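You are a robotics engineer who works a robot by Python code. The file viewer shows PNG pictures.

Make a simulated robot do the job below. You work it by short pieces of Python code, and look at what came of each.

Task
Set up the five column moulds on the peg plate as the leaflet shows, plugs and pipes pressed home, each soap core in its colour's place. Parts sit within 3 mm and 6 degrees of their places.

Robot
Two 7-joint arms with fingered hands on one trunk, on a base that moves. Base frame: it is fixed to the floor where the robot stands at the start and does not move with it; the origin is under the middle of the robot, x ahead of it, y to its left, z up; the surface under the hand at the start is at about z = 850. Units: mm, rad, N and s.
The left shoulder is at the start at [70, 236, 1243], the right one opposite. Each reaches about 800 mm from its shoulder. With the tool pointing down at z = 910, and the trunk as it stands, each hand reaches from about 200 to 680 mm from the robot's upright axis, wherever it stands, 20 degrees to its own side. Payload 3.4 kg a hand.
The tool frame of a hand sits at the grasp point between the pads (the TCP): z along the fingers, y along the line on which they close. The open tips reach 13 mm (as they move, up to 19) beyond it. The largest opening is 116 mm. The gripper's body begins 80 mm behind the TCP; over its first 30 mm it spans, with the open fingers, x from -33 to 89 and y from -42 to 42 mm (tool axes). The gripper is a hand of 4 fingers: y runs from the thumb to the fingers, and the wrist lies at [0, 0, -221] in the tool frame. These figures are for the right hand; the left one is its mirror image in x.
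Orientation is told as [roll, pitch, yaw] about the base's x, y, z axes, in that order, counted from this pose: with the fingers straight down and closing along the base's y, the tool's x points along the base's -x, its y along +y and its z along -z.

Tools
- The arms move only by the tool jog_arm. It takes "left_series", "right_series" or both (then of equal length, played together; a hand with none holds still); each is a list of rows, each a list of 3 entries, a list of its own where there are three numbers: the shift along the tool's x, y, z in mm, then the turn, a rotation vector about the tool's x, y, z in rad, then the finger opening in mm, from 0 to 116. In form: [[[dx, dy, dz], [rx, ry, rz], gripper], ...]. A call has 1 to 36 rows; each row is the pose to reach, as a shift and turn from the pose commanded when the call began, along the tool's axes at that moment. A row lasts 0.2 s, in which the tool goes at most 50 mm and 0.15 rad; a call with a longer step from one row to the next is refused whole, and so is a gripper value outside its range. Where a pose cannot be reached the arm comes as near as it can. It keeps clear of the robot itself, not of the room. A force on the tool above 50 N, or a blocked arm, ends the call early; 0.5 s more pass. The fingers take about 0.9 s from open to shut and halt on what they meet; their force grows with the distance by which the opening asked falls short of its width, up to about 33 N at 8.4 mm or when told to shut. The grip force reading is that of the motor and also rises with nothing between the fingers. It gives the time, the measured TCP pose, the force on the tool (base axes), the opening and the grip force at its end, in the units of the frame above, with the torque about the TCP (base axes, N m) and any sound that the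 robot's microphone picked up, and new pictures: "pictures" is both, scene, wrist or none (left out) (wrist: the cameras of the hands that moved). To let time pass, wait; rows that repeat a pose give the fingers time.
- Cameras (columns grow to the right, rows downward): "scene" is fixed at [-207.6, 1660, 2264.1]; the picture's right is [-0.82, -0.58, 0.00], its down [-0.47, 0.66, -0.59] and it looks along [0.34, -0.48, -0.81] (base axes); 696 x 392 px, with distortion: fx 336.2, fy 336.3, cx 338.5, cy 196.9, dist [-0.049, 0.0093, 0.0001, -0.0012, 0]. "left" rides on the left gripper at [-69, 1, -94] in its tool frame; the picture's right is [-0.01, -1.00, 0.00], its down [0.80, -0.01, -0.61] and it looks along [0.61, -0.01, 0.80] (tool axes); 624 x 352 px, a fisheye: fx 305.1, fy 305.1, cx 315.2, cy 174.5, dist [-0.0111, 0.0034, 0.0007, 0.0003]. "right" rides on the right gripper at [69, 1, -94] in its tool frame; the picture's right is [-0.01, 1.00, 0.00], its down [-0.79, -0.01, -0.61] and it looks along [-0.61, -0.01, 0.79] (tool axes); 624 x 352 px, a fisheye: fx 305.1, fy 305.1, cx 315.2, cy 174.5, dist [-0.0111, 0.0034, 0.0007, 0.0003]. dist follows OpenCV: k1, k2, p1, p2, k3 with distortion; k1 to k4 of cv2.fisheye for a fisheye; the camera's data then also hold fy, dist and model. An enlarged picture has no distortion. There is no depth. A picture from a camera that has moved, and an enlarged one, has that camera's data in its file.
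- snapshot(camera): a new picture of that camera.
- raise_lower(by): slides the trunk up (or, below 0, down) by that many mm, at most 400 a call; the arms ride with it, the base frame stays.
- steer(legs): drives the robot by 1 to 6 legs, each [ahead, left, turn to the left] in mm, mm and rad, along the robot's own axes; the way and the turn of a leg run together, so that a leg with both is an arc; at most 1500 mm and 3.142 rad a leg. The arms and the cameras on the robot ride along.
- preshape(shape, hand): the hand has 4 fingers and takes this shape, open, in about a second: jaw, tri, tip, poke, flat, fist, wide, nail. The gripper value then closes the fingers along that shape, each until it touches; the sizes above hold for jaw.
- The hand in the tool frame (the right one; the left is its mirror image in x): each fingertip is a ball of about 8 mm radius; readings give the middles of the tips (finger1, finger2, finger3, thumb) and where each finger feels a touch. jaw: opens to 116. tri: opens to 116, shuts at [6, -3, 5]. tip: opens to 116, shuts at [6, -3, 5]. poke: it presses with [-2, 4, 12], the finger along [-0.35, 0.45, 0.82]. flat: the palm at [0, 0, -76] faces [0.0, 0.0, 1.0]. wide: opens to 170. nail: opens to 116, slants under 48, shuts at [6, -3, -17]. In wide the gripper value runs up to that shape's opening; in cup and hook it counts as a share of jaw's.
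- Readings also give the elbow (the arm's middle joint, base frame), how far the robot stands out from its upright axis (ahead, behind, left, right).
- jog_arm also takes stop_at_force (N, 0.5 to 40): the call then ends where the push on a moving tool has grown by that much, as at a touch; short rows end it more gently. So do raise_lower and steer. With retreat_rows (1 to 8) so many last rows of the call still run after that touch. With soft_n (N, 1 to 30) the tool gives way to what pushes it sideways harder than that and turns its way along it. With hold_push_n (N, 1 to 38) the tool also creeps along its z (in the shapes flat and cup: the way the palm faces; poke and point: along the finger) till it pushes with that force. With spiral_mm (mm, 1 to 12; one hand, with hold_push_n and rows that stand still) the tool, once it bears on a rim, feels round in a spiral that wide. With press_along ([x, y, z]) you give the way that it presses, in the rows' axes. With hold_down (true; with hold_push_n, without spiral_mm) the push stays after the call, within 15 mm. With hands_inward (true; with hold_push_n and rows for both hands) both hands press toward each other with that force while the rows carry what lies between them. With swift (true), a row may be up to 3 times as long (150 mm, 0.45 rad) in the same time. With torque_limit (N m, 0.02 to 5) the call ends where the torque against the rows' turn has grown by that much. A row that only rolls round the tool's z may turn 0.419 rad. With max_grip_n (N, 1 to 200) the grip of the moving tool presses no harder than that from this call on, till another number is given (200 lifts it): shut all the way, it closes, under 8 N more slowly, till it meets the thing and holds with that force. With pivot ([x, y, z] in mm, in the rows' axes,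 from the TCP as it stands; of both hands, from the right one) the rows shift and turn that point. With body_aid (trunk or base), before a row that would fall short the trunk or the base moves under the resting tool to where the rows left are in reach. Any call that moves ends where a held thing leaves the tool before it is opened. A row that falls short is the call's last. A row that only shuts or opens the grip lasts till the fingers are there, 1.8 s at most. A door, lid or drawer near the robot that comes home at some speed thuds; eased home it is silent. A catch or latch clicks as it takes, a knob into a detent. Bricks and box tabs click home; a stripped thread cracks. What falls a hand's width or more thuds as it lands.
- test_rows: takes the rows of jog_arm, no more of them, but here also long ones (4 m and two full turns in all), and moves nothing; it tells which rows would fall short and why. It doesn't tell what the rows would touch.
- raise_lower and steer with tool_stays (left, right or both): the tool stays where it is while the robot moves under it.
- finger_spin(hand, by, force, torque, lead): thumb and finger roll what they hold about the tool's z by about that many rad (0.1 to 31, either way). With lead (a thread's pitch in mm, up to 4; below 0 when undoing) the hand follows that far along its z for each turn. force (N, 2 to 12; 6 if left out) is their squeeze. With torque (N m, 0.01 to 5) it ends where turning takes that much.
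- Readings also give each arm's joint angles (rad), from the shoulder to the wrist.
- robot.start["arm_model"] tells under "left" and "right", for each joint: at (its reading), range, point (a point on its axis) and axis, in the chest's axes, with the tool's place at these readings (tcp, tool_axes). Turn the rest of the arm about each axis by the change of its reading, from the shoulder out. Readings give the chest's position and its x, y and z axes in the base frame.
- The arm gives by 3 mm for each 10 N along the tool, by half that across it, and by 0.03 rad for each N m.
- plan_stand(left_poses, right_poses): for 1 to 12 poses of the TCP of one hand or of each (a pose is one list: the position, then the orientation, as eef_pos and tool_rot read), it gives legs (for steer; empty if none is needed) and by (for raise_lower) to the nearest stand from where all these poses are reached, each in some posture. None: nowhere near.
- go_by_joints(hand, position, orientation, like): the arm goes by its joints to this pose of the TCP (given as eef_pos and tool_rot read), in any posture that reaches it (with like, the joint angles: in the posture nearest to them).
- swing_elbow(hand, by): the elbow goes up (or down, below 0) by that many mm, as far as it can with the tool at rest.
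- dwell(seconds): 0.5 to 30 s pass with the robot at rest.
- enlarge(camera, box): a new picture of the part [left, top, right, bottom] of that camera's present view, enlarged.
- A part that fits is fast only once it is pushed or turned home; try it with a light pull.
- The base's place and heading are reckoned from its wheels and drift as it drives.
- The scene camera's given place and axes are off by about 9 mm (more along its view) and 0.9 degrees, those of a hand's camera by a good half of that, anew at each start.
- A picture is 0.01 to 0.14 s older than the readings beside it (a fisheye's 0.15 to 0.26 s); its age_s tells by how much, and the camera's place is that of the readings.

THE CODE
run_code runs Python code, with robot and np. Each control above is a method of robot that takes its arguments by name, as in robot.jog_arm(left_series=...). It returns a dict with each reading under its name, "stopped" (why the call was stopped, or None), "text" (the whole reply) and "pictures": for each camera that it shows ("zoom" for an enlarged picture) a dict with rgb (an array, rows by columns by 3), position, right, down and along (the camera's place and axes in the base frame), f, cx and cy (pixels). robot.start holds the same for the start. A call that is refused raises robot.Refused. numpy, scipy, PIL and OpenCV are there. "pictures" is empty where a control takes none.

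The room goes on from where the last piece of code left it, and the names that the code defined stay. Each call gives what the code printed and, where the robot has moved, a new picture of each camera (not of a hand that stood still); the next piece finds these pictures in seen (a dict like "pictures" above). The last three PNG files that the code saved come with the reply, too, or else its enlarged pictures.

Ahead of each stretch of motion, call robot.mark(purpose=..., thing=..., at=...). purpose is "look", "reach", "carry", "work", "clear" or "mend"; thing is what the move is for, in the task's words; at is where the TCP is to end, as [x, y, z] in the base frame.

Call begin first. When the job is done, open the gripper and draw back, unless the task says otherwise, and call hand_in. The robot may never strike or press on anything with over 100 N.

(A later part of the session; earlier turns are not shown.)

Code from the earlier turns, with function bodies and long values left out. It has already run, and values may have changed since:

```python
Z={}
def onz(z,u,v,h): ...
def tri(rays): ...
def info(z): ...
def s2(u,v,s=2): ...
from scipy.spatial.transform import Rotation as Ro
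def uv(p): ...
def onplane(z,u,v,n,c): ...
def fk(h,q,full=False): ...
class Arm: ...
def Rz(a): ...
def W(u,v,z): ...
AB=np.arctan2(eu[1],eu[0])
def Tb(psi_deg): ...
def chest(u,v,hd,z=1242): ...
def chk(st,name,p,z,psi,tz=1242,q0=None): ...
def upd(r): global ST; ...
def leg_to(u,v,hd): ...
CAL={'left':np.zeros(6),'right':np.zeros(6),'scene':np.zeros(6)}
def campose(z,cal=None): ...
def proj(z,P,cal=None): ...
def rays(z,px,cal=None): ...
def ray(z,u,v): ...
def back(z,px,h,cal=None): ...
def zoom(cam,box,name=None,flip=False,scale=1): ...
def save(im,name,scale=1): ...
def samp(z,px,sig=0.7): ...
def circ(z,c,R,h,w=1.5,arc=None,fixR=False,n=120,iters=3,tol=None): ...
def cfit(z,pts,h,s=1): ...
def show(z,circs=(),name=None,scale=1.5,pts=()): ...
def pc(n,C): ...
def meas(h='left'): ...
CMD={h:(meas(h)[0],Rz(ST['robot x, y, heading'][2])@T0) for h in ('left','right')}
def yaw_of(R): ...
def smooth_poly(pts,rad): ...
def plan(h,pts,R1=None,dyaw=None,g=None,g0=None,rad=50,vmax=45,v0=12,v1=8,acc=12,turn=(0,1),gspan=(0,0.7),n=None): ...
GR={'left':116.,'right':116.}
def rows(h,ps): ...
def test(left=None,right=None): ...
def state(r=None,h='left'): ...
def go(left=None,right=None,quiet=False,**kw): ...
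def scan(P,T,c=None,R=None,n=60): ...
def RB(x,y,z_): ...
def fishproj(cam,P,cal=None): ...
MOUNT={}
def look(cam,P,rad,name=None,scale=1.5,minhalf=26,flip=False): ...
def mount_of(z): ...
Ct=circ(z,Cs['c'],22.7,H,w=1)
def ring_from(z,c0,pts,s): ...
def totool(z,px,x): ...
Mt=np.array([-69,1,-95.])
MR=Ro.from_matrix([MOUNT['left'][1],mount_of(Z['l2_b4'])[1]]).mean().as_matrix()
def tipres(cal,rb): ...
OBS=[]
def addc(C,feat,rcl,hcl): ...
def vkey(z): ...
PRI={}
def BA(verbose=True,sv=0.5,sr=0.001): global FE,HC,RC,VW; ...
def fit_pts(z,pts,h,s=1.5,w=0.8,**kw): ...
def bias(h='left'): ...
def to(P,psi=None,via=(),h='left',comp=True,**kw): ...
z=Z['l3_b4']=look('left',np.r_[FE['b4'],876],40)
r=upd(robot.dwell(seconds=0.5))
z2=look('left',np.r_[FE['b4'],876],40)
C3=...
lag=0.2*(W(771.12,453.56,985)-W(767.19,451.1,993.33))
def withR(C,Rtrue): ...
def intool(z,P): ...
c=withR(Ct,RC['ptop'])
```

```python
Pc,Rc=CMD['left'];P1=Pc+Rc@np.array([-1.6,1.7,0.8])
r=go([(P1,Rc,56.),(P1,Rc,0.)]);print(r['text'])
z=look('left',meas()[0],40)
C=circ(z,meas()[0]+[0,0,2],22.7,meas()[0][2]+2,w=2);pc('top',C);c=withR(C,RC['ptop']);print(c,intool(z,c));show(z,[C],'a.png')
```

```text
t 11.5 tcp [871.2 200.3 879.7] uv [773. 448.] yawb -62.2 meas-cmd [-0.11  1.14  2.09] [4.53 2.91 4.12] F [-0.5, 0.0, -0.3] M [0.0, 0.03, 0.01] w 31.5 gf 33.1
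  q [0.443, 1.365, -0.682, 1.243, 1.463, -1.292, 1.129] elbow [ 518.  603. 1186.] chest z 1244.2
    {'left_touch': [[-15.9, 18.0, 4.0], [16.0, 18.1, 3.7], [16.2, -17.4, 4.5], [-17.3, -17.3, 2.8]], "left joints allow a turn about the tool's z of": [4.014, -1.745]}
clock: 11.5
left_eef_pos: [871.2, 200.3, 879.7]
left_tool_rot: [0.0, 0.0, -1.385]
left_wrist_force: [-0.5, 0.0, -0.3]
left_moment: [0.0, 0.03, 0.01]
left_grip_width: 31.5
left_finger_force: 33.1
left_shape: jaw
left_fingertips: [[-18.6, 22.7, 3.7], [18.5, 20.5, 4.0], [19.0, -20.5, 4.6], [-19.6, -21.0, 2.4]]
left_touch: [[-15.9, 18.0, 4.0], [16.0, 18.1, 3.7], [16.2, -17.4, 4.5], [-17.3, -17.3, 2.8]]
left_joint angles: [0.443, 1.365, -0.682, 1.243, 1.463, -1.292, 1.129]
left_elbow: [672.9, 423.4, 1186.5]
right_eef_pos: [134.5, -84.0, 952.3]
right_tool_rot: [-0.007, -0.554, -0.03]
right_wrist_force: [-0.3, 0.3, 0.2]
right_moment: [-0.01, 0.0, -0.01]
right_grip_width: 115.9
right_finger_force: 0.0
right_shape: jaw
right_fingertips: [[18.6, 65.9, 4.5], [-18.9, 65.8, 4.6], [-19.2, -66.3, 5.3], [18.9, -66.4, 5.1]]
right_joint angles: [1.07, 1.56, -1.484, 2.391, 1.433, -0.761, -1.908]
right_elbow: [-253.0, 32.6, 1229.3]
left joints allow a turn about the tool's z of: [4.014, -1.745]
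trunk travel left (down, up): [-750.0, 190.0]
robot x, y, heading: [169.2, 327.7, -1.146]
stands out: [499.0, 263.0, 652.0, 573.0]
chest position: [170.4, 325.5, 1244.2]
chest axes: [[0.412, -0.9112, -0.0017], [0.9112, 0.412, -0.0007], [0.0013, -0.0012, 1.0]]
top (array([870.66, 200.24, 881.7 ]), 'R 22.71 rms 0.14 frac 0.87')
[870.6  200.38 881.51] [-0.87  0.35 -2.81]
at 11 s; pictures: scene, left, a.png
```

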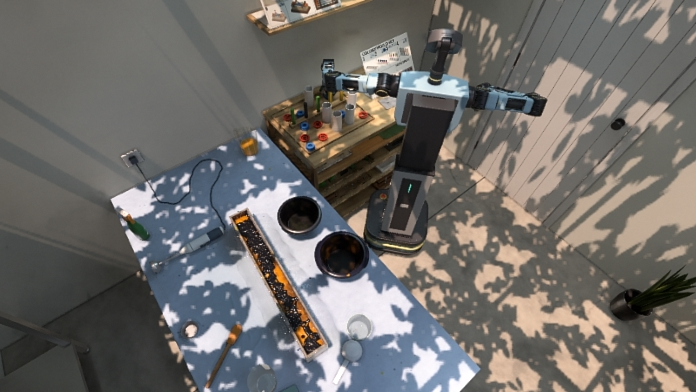

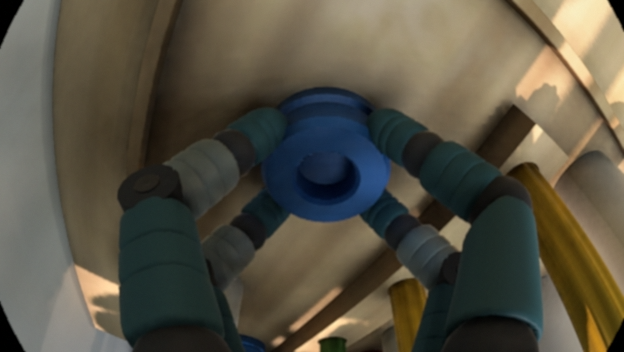

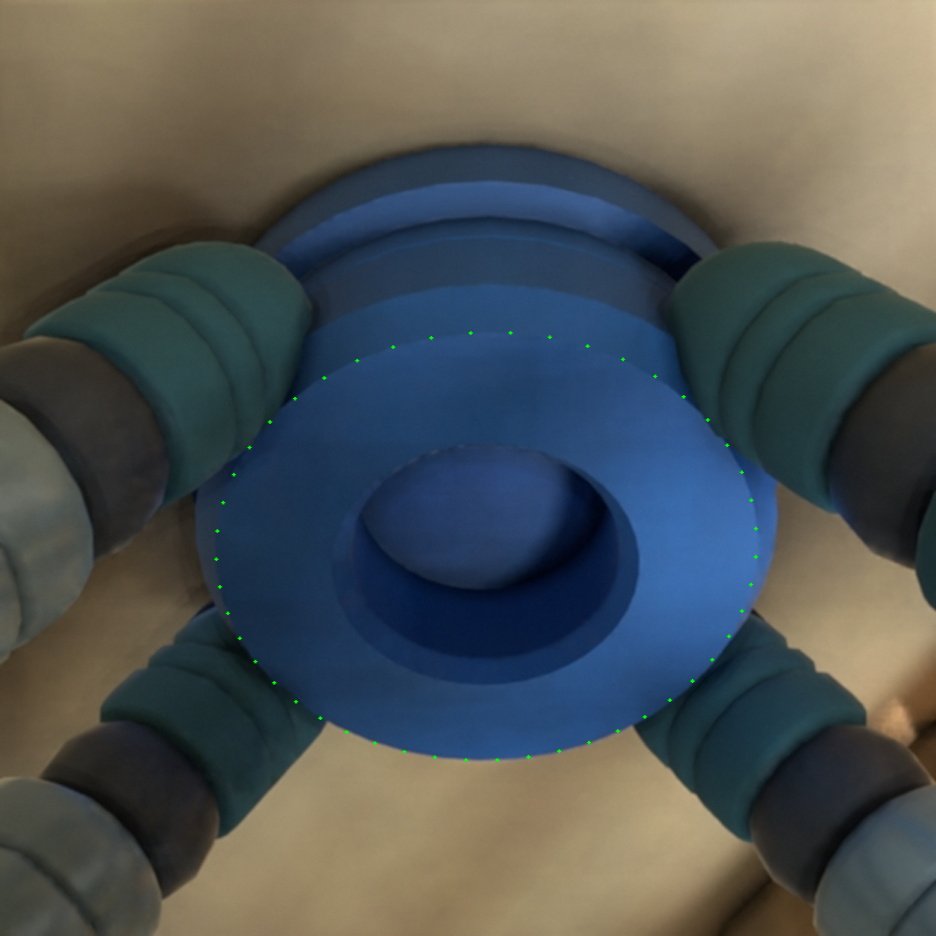

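```python
def plan(h,pts,R1=None,dyaw=None,g=None,g0=None,rad=50,vmax=47,v0=12,v1=0.8,acc=14,k=1.3,turn=(0,1),gspan=(0,0.7),n=None):
    P0,R0=CMD[h];out,s=smooth_poly([P0]+list(pts),rad);Ltot=s[-1]
    if dyaw is None and R1 is not None: rv=Ro.from_matrix(R1@R0.T).as_rotvec()
    elif R1 is not None:
        rv=Ro.from_matrix(R1@R0.T).as_rotvec();rv=np.array([0,0,rv[2]+2*np.pi*round((dyaw-rv[2])/2/np.pi)])
    else: rv=np.array([0,0,dyaw or 0.])
    ang=np.linalg.norm(rv);x=np.linspace(0,1,4001)
    f=np.clip((x-turn[0])/(turn[1]-turn[0]),0,1);f=0.6*f+0.4*(3*f*f-2*f**3);rem=(1-x)*Ltot
    v=np.minimum(np.minimum(vmax,v1+k*rem),np.minimum(np.sqrt(v0**2+2*acc*x*Ltot),np.sqrt(max(v1,8)**2+2*acc*rem)))
    dt=np.maximum(Ltot/4000/((v[1:]+v[:-1])/2),np.diff(f)*ang/0.143);t=np.r_[0,np.cumsum(dt)]
    N=n or max(1,int(np.ceil(t[-1])));xs=np.interp(np.arange(1,N+1)/N*t[-1],t,x)
    g0=GR[h] if g0 is None else g0;g=g0 if g is None else g;ps=[]
    for xi in xs:
        P=np.array([np.interp(xi*Ltot,s,out[:,k_]) for k_ in range(3)])
        gi=g0+(g-g0)*np.clip((xi-gspan[0])/(gspan[1]-gspan[0]),0,1)
        if abs(gi-g)<3.5: gi=g
        elif abs(gi-g0)<3.5: gi=g0
        ps.append((P,Ro.from_rotvec(rv*np.interp(xi,x,f)).as_matrix()@R0,float(gi)))
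    return ps
BIAS=np.array([-0.9,0.8,1.0]);RBIAS=Ro.from_rotvec([0.0045,0.0029,0.005]).as_matrix()
def bias(h='left'): return BIAS,RBIAS
def run(pl,**kw):
    t=test(pl).split('\n')[0]
    if 'every row' not in t: print('NOT RUN',t);return None
    return go(pl,**kw)
p1L=onz(Z['l1_tray'],*s2(1172,604),865);print('peg1 by left camera',p1L)
PG=np.array([onz(Z['r1_plate'],*s2(*p),866) for p in [(981,423),(736,591),(525,735),(344,859),(187,967)]]);PG+=p1L-PG[0]
row=PG[0]-PG[4];row/=np.linalg.norm(row);PSI=np.degrees(np.arctan2(-row[1],-row[0])-AB);print(PG,PSI)
P=CMD['left'][0]+BIAS
stop=np.r_[(PG[2]+38*row)[:2],910]
pl=to(stop,psi=PSI,via=[np.r_[P[:2],1040],W(570,320,1040),np.r_[(PG[2]+150*row)[:2],960]],rad=[60,90,60],turn=(0.2,0.9))
print(len(pl));print(np.array([uv(p[0]) for p in pl]).round(0).tolist())
robot.mark(purpose='carry',thing='blue plug',at=[PG[2][0],PG[2][1],877])
r=run(pl)
```

```text
peg1 by left camera [535.78  13.06 865.  ]
[[ 535.78   13.06  865.  ]
 [ 500.15  -64.48  865.  ]
 [ 464.13 -142.31  865.  ]
 [ 428.54 -219.64  865.  ]
 [ 393.32 -296.57  865.  ]] -97.54989956068107
19
[[774.0, 447.0, 896.0], [774.0, 447.0, 927.0], [774.0, 447.0, 970.0], [768.0, 443.0, 1014.0], [737.0, 424.0, 1038.0], [699.0, 400.0, 1039.0], [660.0, 376.0, 1039.0], [623.0, 350.0, 1038.0], [590.0, 320.0, 1032.0], [563.0, 285.0, 1021.0], [544.0, 248.0, 1005.0], [529.0, 209.0, 987.0], [515.0, 170.0, 969.0], [505.0, 130.0, 951.0], [498.0, 90.0, 933.0], [495.0, 61.0, 919.0], [492.0, 44.0, 912.0], [492.0, 40.0, 910.0], [492.0, 38.0, 909.0]]
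t 16.9 tcp [ 479.9 -108.4  910.2] uv [491.  38.] yawb -97.9 meas-cmd [-1.02  0.19  1.2 ] [ 0.16 -1.7  -0.97] F [-0.8, -0.3, -0.9] M [0.01, 0.02, -0.01] w 31.3 gf 32.9
  q [0.99, 0.368, -1.065, 1.375, 0.979, -1.696, 1.534] elbow [ 495.  346. 1112.] chest z 1242.1
    {'left_touch': [[-16.1, 18.8, 4.1], [15.6, 17.6, 4.1], [15.8, -17.8, 3.6], [-16.9, -16.9, 3.2]], "left joints allow a turn about the tool's z of": [4.538, -2.094]}
at 17 s; pictures: scene, left
```

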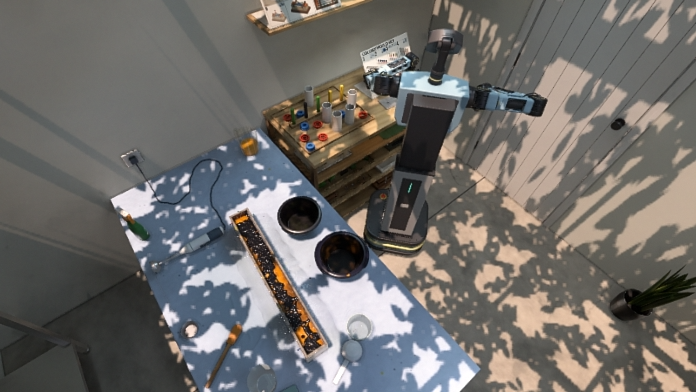

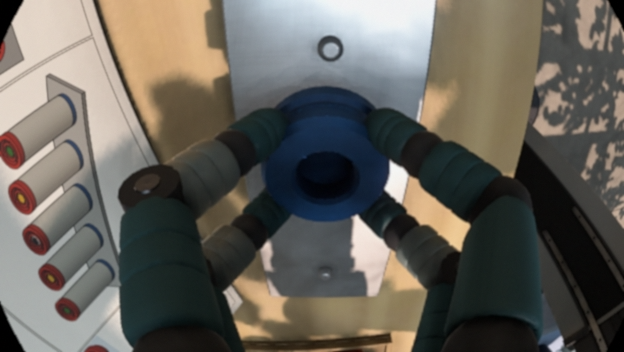

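```python
za=look('left',PG[2],12,'a.png');zb=look('left',PG[0],12,'b.png')
zr=look('right',[PG[2]+[0,0,5],meas()[0]-[0,0,10]],35,'c.png',flip=True,scale=2)
print(info({k:v for k,v in zr.items()}))
```

```text
({'position': [23.3, -80.5, 992.5], 'right': [0.0396, 0.9992, 0.0054], 'down': [0.3494, -0.0188, 0.9368], 'along': [0.9361, -0.0352, -0.3498], 'f': 2327.8, 'cx': 443.4, 'cy': 42.5, 'age_s': 0.201, 'cam': 'right', 'tcp': [133.1, -85.7, 950.8], 'rot': [0.003, -0.561, -0.032]}, (624, 624, 3))
at 17 s; pictures: a.png, b.png, c.png
```

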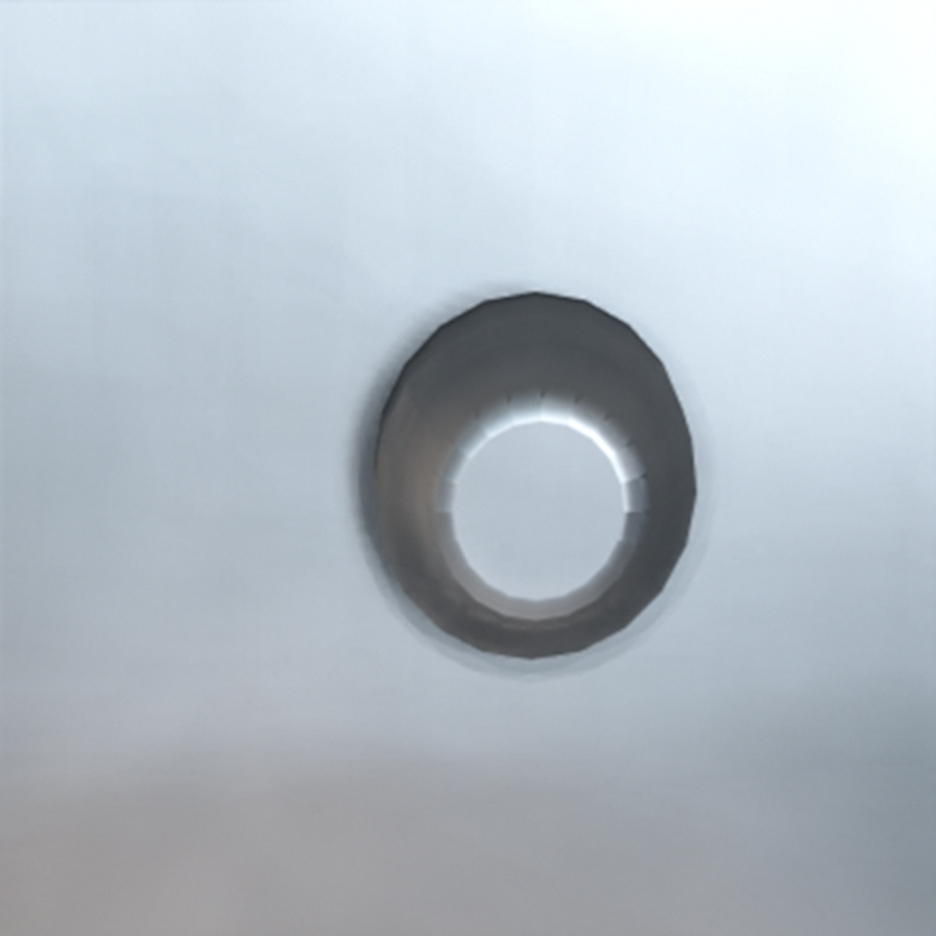

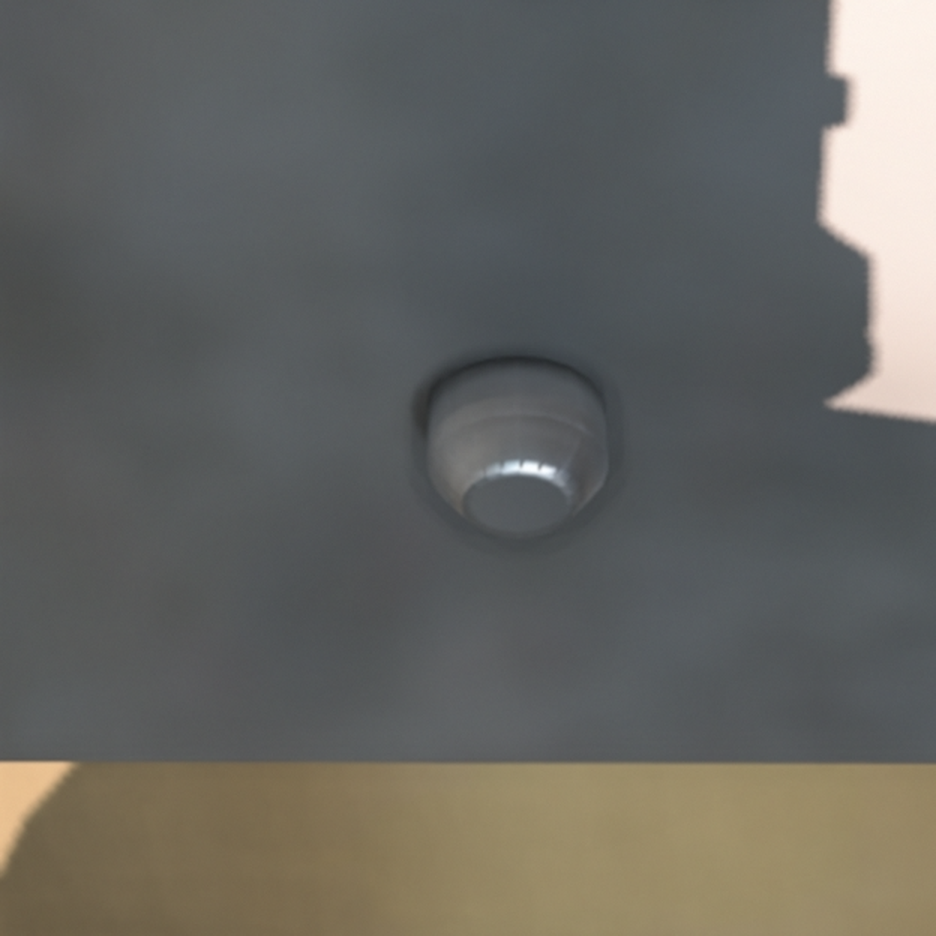

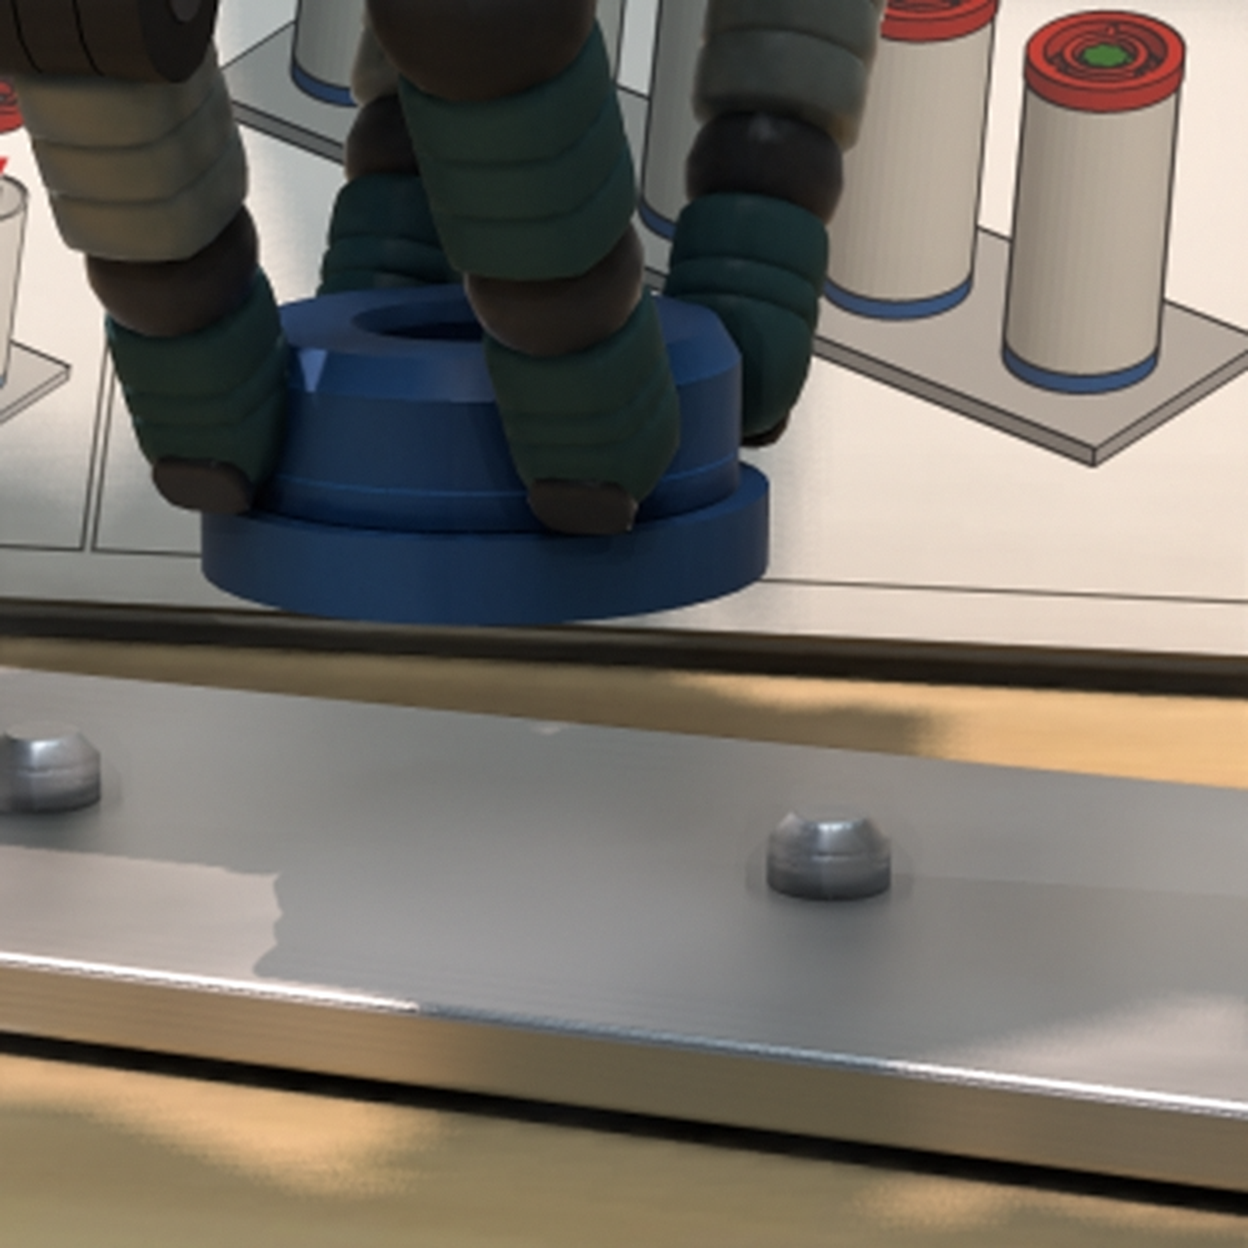

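```python
pa=np.array(s2(539,511,1.5));pb=np.array(s2(517,503,1.5))
for h in (862,864,866,868,870):
    A_=back(za,pa,h)[0];B_=back(zb,pb,h)[0];print(h,A_,B_,np.linalg.norm(A_-B_),'peg1 first view',onz(Z['l1_tray'],*s2(1172,604),h))
def held(R,zt,w=2,arc=None):
    P=meas()[0];z=look('left',P-[0,0,zt],R+12)
    C=circ(z,P-[0,0,zt],R,P[2]-zt,w=w,arc=arc);c=withR(C,R);C=circ(z,c,R,c[2],w=0.7,arc=arc);c=withR(C,R)
    pc('held',C);print('  centre',c,'in tool',intool(z,c));return c,C
ch,C=held(RC['ptop'],-2.8)
zrw=dict(zr);F=lambda u,v:s2(1247-u,1247-v)
# side view: plug flange (left, right edges at the foot) and peg 3 foot
def axis_side(z,l,r,P):
    """point between two silhouette pixels, at the depth of P"""
    o,d1=ray(z,*l);_,d2=ray(z,*r);d=(d1+d2)/np.linalg.norm(d1+d2);t=np.linalg.norm((np.array(P)-o)[:2])/np.linalg.norm(d[:2])
    return o+t*d,t*np.sin(np.arccos(d1@d2)/2)
print('plug foot',axis_side(zr,F(202,566),F(769,563),ch))
A_=back(za,pa,866)[0]
print('peg3 foot',axis_side(zr,F(768,884),F(891,884),A_),'peg3 top',axis_side(zr,F(793,814),F(866,814),A_))
Cb=circ(za,A_,6,861.5,w=1,arc=(-114.7+180,70));pc('peg shoulder',Cb)
```

```text
862 [ 462.64 -141.09  862.  ] [536.89  22.33 862.  ] 179.49227257878647 peg1 first view [534.75  12.53 862.  ]
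864 [ 462.52 -141.57  864.  ] [535.72  19.53 864.  ] 176.95288623878997 peg1 first view [535.44  12.88 864.  ]
866 [ 462.4  -142.06  866.  ] [534.54  16.73 866.  ] 174.4134998987934 peg1 first view [536.12  13.23 866.  ]
868 [ 462.27 -142.55  868.  ] [533.37  13.93 868.  ] 171.87411355879692 peg1 first view [536.8   13.58 868.  ]
870 [ 462.15 -143.04  870.  ] [532.19  11.12 870.  ] 169.33472721880034 peg1 first view [537.49  13.93 870.  ]
held (array([ 480.4 , -109.85,  913.46]), 'R 22.76 rms 0.11 frac 0.81')
  centre [ 480.37 -109.85  913.47] in tool [-1.    0.58 -2.85]
plug foot (array([ 480.32, -110.59,  885.29]), np.float64(28.33966395153625))
peg3 foot (array([ 462.17, -143.66,  856.86]), np.float64(6.0523191083571355)) peg3 top (array([ 462.2 , -143.45,  864.04]), np.float64(3.5728122745780992))
peg shoulder (array([ 462.55, -141.74,  861.5 ]), 'R 6.22 rms 0.09 frac 1.00')
at 17 s; pictures: 063_zoom.png
```

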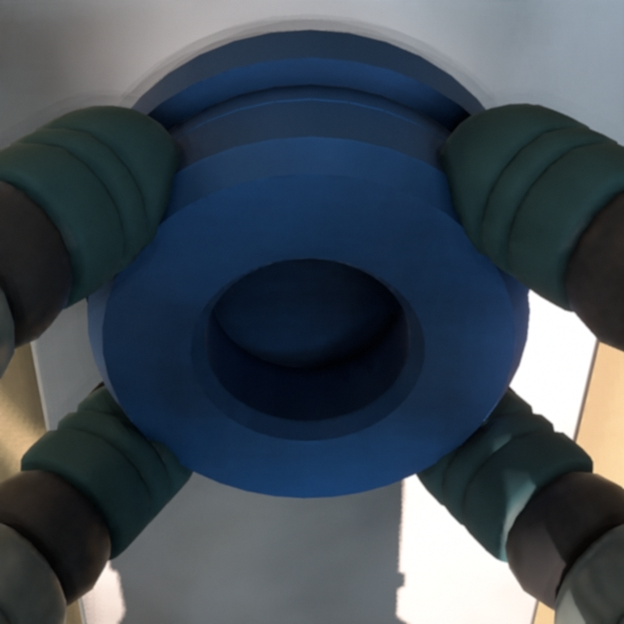

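```python
PG3=back(za,pa,869)[0];d=PG3-ch;d[2]=0;print(d)
Pc,Rc=CMD['left'];above=Pc+d
pl=plan('left',[above+[0,0,-8],above+[0,0,-20]],rad=20,v0=8,v1=3)
r=run(pl)
pl=[(above+[0,0,-dz],Rc,0.) for dz in (23,26,29,32,35)]
r=go(pl,stop_at_force=12)
zr=look('right',PG3+[0,0,5],40,'a.png',flip=True,scale=2)
```

```text
[-18.16 -32.95   0.  ]
t 18.4 tcp [ 462.1 -139.9  889.9] uv [483.   3.] yawb -97.8 meas-cmd [-0.65  1.64  0.9 ] [ 0.16 -1.7   0.03] F [-0.2, 0.8, -0.7] M [0.02, -0.02, 0.01] w 31.3 gf 32.6
  q [1.021, 0.222, -1.093, 1.145, 0.939, -1.621, 1.484] elbow [ 475.  312. 1110.] chest z 1242.1
    {'left_touch': [[-15.9, 17.5, 4.0], [15.7, 18.2, 4.4], [16.2, -16.6, 4.2], [-17.0, -16.2, 3.4]], "left joints allow a turn about the tool's z of": [4.538, -1.92]}
t 20.2 tcp [ 462.8 -140.8  881.4] uv [484.   2.] yawb -98.0 meas-cmd [0.05 0.74 7.4 ] [ 0.64 -3.03 -2.97] F [-0.4, -2.4, 0.5] M [-0.02, -0.05, 0.01] w 31.3 gf 32.8
  q [1.012, 0.213, -1.093, 1.127, 0.93, -1.607, 1.475] elbow [ 471.  309. 1110.] chest z 1242.9
  STOP stopped in row 5 (left hand): the force on the tool changed by as much as was asked; the commanded pose now lies on the row's line, as far along as the tool got {'left_touch': [[-16.3, 18.2, 4.2], [16.0, 17.1, 3.9], [16.4, -17.2, 3.5], [-16.3, -16.8, 2.9]], "left joints allow a turn about the tool's z of": [4.538, -1.92], 'heard': 'snap', 'stopped in row 5 (left hand)': "the force on the tool changed by as much as was asked; the commanded pose now lies on the row's line, as far along as the tool got"}
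at 20 s; pictures: scene, left, a.png
```

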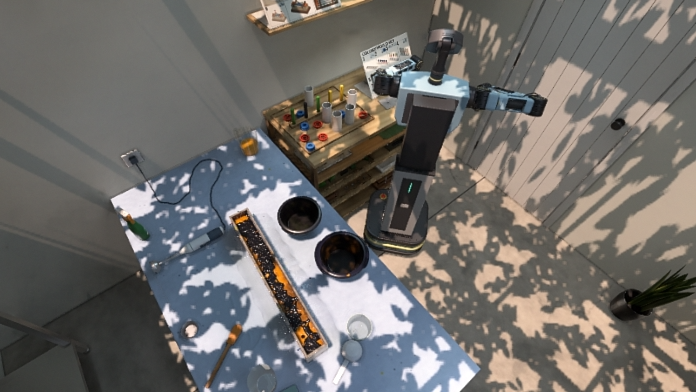

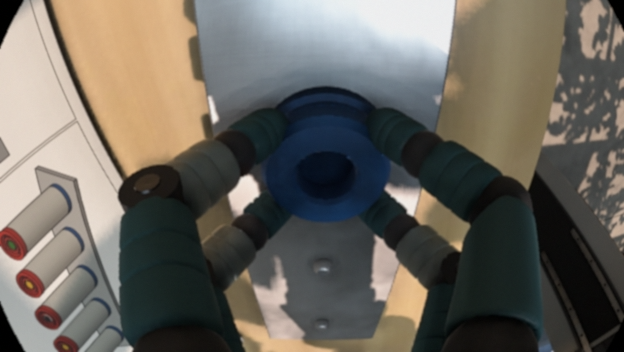

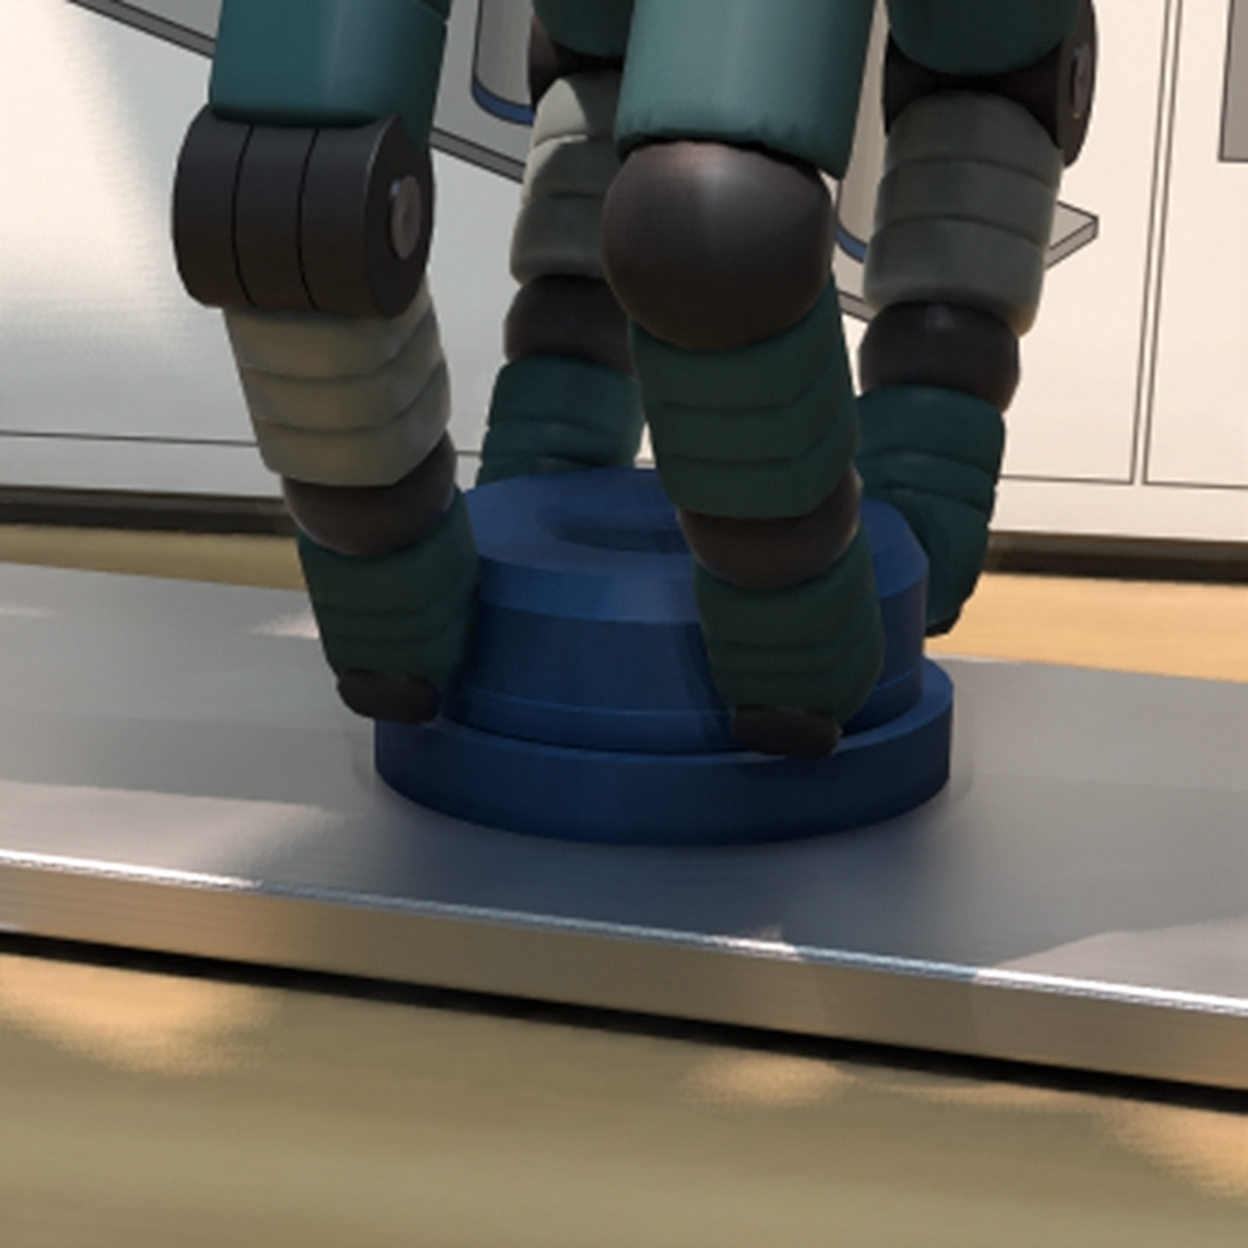

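```python
def resync(line0,line1):
    """after a force stop the commanded pose lies on the line, as far along as the tool got"""
    P=meas()[0]-BIAS;e=(line1-line0)/np.linalg.norm(line1-line0)
    CMD['left']=(line0+e*((P-line0)@e),CMD['left'][1])
resync(above,above-[0,0,1]);print(CMD['left'][0])
zs=look('right',[meas()[0]+[0,0,40],meas()[0]+[0,0,170]],100,'a.png',flip=True,scale=2)
Z['r_hand']=zs;HANDPOSE=meas()
robot.mark(purpose='work',thing='blue plug',at=meas()[0].tolist())
Pc,Rc=CMD['left'];up=Pc+[0,0,1.5]
r=go([(up,Rc,0.)]*3)
```

```text
[ 462.75 -141.54  880.4 ]
t 21.5 tcp [ 462.8 -140.7  881.5] uv [484.   2.] yawb -98.0 meas-cmd [ 0.05  0.84 -0.4 ] [ 0.64 -3.03 -2.97] F [-0.5, -5.1, -2.9] M [0.01, -0.04, -0.01] w 31.3 gf 32.7
  q [1.011, 0.216, -1.093, 1.136, 0.929, -1.609, 1.478] elbow [ 472.  314. 1109.] chest z 1242.6
    {'left_mean force': [-0.17, -4.52, -2.77], 'left_touch': [[-16.0, 17.3, 5.0], [16.0, 17.9, 4.3], [17.0, -17.1, 4.0], [-17.1, -16.6, 3.7]], 'right_mean force': [-0.1, -0.11, 0.16], "left joints allow a turn about the tool's z of": [4.538, -1.92]}
at 22 s; pictures: scene, a.png
```

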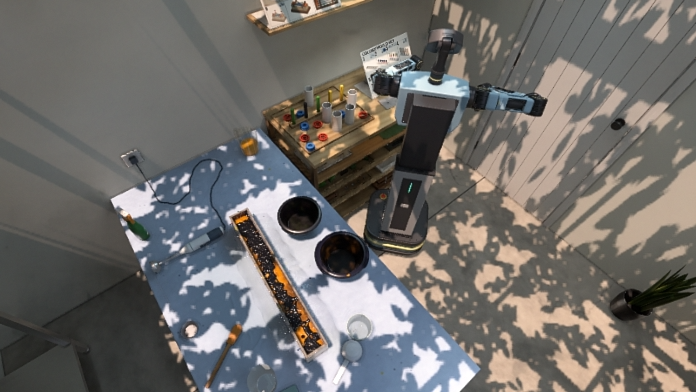

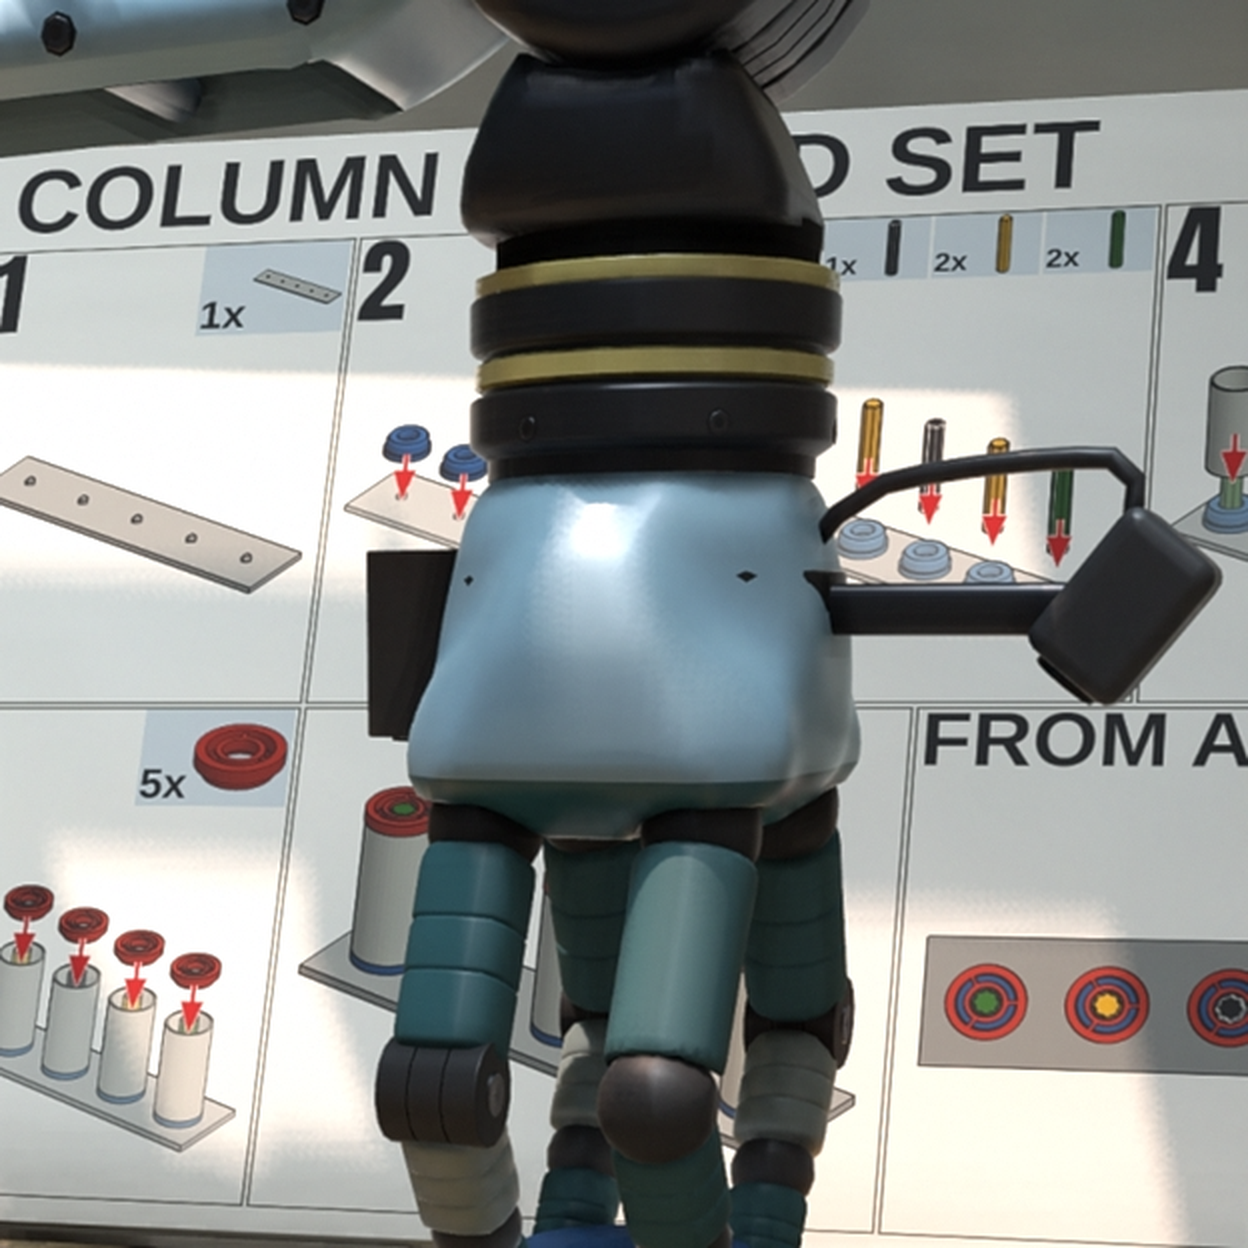

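```python
PLUG={}
PLUG[2]=meas()[0].copy()
def release(g=60.):
    Pc,Rc=CMD['left'];return [(Pc,Rc,float(g))]
def chain(first,fn):
    """rows 'first', then a plan that starts where they end"""
    keep=CMD['left'],GR['left'];CMD['left']=(first[-1][0],first[-1][1]);GR['left']=first[-1][2]
    try: rest=fn()
    finally: CMD['left'],GR['left']=keep
    return first+rest
RBIAS=Ro.from_rotvec([0.002,0.0,0.002]).as_matrix()
P=meas()[0];b3=W(742,696,881)
pl=chain(release(60),lambda:to(np.r_[b3[:2],1015],psi=0,via=[np.r_[P[:2],940],W(520,190,1030),W(640,450,1045),W(730,670,1045)],rad=[35,90,150,40],turn=(0.08,0.95)))
print(len(pl));print(np.array([uv(p[0]) for p in pl]).round(0).tolist())
robot.mark(purpose='reach',thing='blue plug',at=[b3[0],b3[1],879])
r=run(pl)
```

```text
23
[[484.0, 1.0, 882.0], [484.0, 1.0, 900.0], [486.0, 7.0, 930.0], [492.0, 38.0, 956.0], [500.0, 78.0, 976.0], [507.0, 118.0, 995.0], [517.0, 158.0, 1011.0], [530.0, 200.0, 1023.0], [546.0, 241.0, 1031.0], [564.0, 282.0, 1034.0], [583.0, 323.0, 1037.0], [601.0, 363.0, 1039.0], [620.0, 404.0, 1041.0], [638.0, 445.0, 1042.0], [656.0, 487.0, 1043.0], [673.0, 528.0, 1044.0], [690.0, 570.0, 1044.0], [707.0, 611.0, 1044.0], [724.0, 651.0, 1042.0], [735.0, 679.0, 1030.0], [741.0, 691.0, 1019.0], [743.0, 695.0, 1015.0], [743.0, 696.0, 1014.0]]
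t 28.7 tcp [ 915.1  446.2 1014.6] uv [743. 696.] yawb -0.1 meas-cmd [-0.1   0.86  0.6 ] [ 1.41 -1.91  0.46] F [0.0, -0.4, 0.2] M [0.03, -0.01, -0.03] w 59.9 gf 0.1
  q [0.892, 1.99, -1.325, 1.216, 1.96, -1.309, 1.625] elbow [ 438.  686. 1304.] chest z 1244.3
    {"left joints allow a turn about the tool's z of": [4.538, -1.396]}
at 29 s; pictures: scene, left
```

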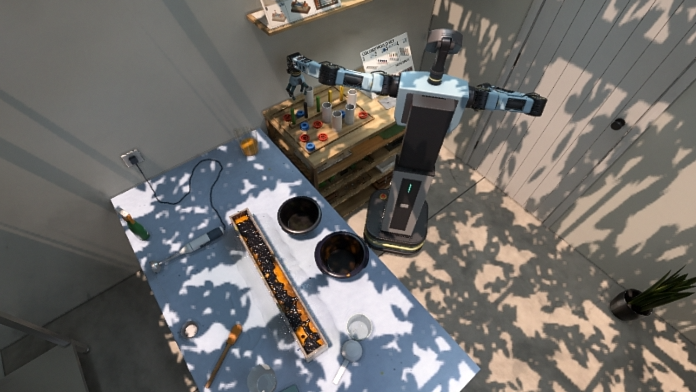

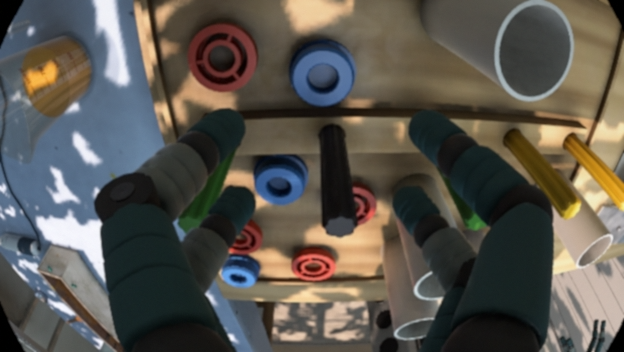

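```python
def find(z,c0,rings,span=10,step=0.5,arc=None,zs=(0,)):
    th=np.linspace(0,2*np.pi,60,endpoint=False) if arc is None else np.radians(np.linspace(arc[0]-arc[1],arc[0]+arc[1],50))
    e=np.stack([np.cos(th),np.sin(th),0*th],1);g=np.arange(-span,span+1e-6,step);G=np.stack(np.meshgrid(g,g),-1).reshape(-1,2);best=(-1,None)
    for dzz in zs:
        Cc=np.array(c0,float)+np.c_[G,np.full(len(G),dzz)];sc=0
        for R,dz in rings:
            I=[samp(z,proj(z,(Cc[:,None,:]+[0,0,dz]+e*(R+s_)).reshape(-1,3)),1.2).reshape(len(G),-1,3) for s_ in (-step*.8,step*.8)]
            sc=sc+np.sqrt(np.nan_to_num(np.linalg.norm(I[0]-I[1],axis=2))).mean(1)
        if sc.max()>best[0]: best=(sc.max(),Cc[sc.argmax()])
    return best[1]
RINGS={'plug':[(22.76,0),(12.92,0)],'cap':[(29.2,0),(22.25,0),(15.9,0),(11.75,0)],'pipe':[(28.1,0),(25.3,0)]}
MAIN={'plug':('ptop',22.76),'cap':('cap',29.2),'pipe':('pipe',28.1)}
def part(kind,c0,span=10,feat=None,hcl=None,zs=(-2,0,2),label=''):
    c0=np.array(c0,float);z=look('left',c0,MAIN[kind][1]+span+4);c=find(z,c0,RINGS[kind],span,zs=zs)
    C=circ(z,c,MAIN[kind][1],c[2],w=0.9)
    if C is None: print(label or feat,'not found');return None
    C['cR']=withR(C,RC.get(MAIN[kind][0],MAIN[kind][1]));C['c0']=back(z,proj(z,C['c']),c0[2])[0]
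    print(label or feat,'at given height',C['c0'],'uv',uv(C['c0'])[:2].round(1),'| by radius',C['cR'],'rms %.2f frac %.2f'%(C['rms'],C['frac']))
    if feat and C['frac']>0.55: addc(C,feat,MAIN[kind][0],hcl or kind+'_tray')
    return C
def sheet(Cs,name,scale=0.75,cols=3):
    ims=[show(C['z'],[C],None,scale) for C in Cs if C is not None]
    while len(ims)%cols and len(ims)>cols: ims.append(np.zeros_like(ims[0]))
    save(np.vstack([np.hstack(ims[i:i+cols]) for i in range(0,len(ims),cols)]),name)
def raw2w(cam,u,v,h):
    p,R=meas(cam);zc=dict(cam=cam,position=p+R@MOUNT[cam][0],**{k:R@MOUNT[cam][1][:,i] for i,k in enumerate(('right','down','along'))})
    o,Rc=campose(zc);x,y=(u-315.2)/305.1,(v-174.5)/305.1;td=np.hypot(x,y);t=td
    for _ in range(5): t=td/(1-0.0111*t**2+0.0034*t**4+0.0007*t**6+0.0003*t**8)
    d=Rc@np.array([np.sin(t)*x/td,np.sin(t)*y/td,np.cos(t)]);return o+d*(h-o[2])/d[2]
Cs=[part('plug',raw2w('left',322,77,881),5,'b3'),part('plug',raw2w('left',280,185,881),5,'b2'),part('plug',raw2w('left',239,275,881),6,'b1'),
    part('cap',raw2w('left',221,57,873),5,'r5'),part('cap',raw2w('left',313,266,873),6,'r2'),part('pipe',raw2w('left',534,50,978),5,'p5'),part('pipe',raw2w('left',594,250,978),6,'p1')]
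sheet(Cs,'a.png',cols=4,scale=0.6)
Z['l4_k']=zoom('left',[280,115,400,245],'b.png',scale=1.5)
Z['l4_y']=zoom('left',[490,110,623,240],'c.png',scale=1.5)
```

```text
b3 at given height [906.56 445.75 881.  ] uv [734.7 693.4] | by radius [906.78 445.7  881.66] rms 0.03 frac 0.84
b2 at given height [814.9  516.98 881.  ] uv [626.1 734.4] | by radius [815.73 516.54 882.12] rms 0.05 frac 0.92
b1 at given height [679.75 631.96 881.  ] uv [463.1 804.4] | by radius [682.58 630.06 883.11] rms 0.07 frac 0.96
r5 at given height [946.93 518.61 873.  ] uv [751.8 774.9] | by radius [948.54 514.68 883.26] rms 0.04 frac 0.97
r2 at given height [667.28 528.23 873.  ] uv [481.8 701.6] | by radius [684.7  522.75 885.91] rms 0.13 frac 0.89
p5 at given height [930.6  327.04 978.  ] uv [792.7 587. ] | by radius [930.41 326.67 977.53] rms 0.05 frac 1.00
p1 at given height [694.12 190.76 978.  ] uv [607. 387.] | by radius [697.64 193.64 979.58] rms 0.15 frac 0.83
at 29 s; pictures: a.png, b.png, c.png
```

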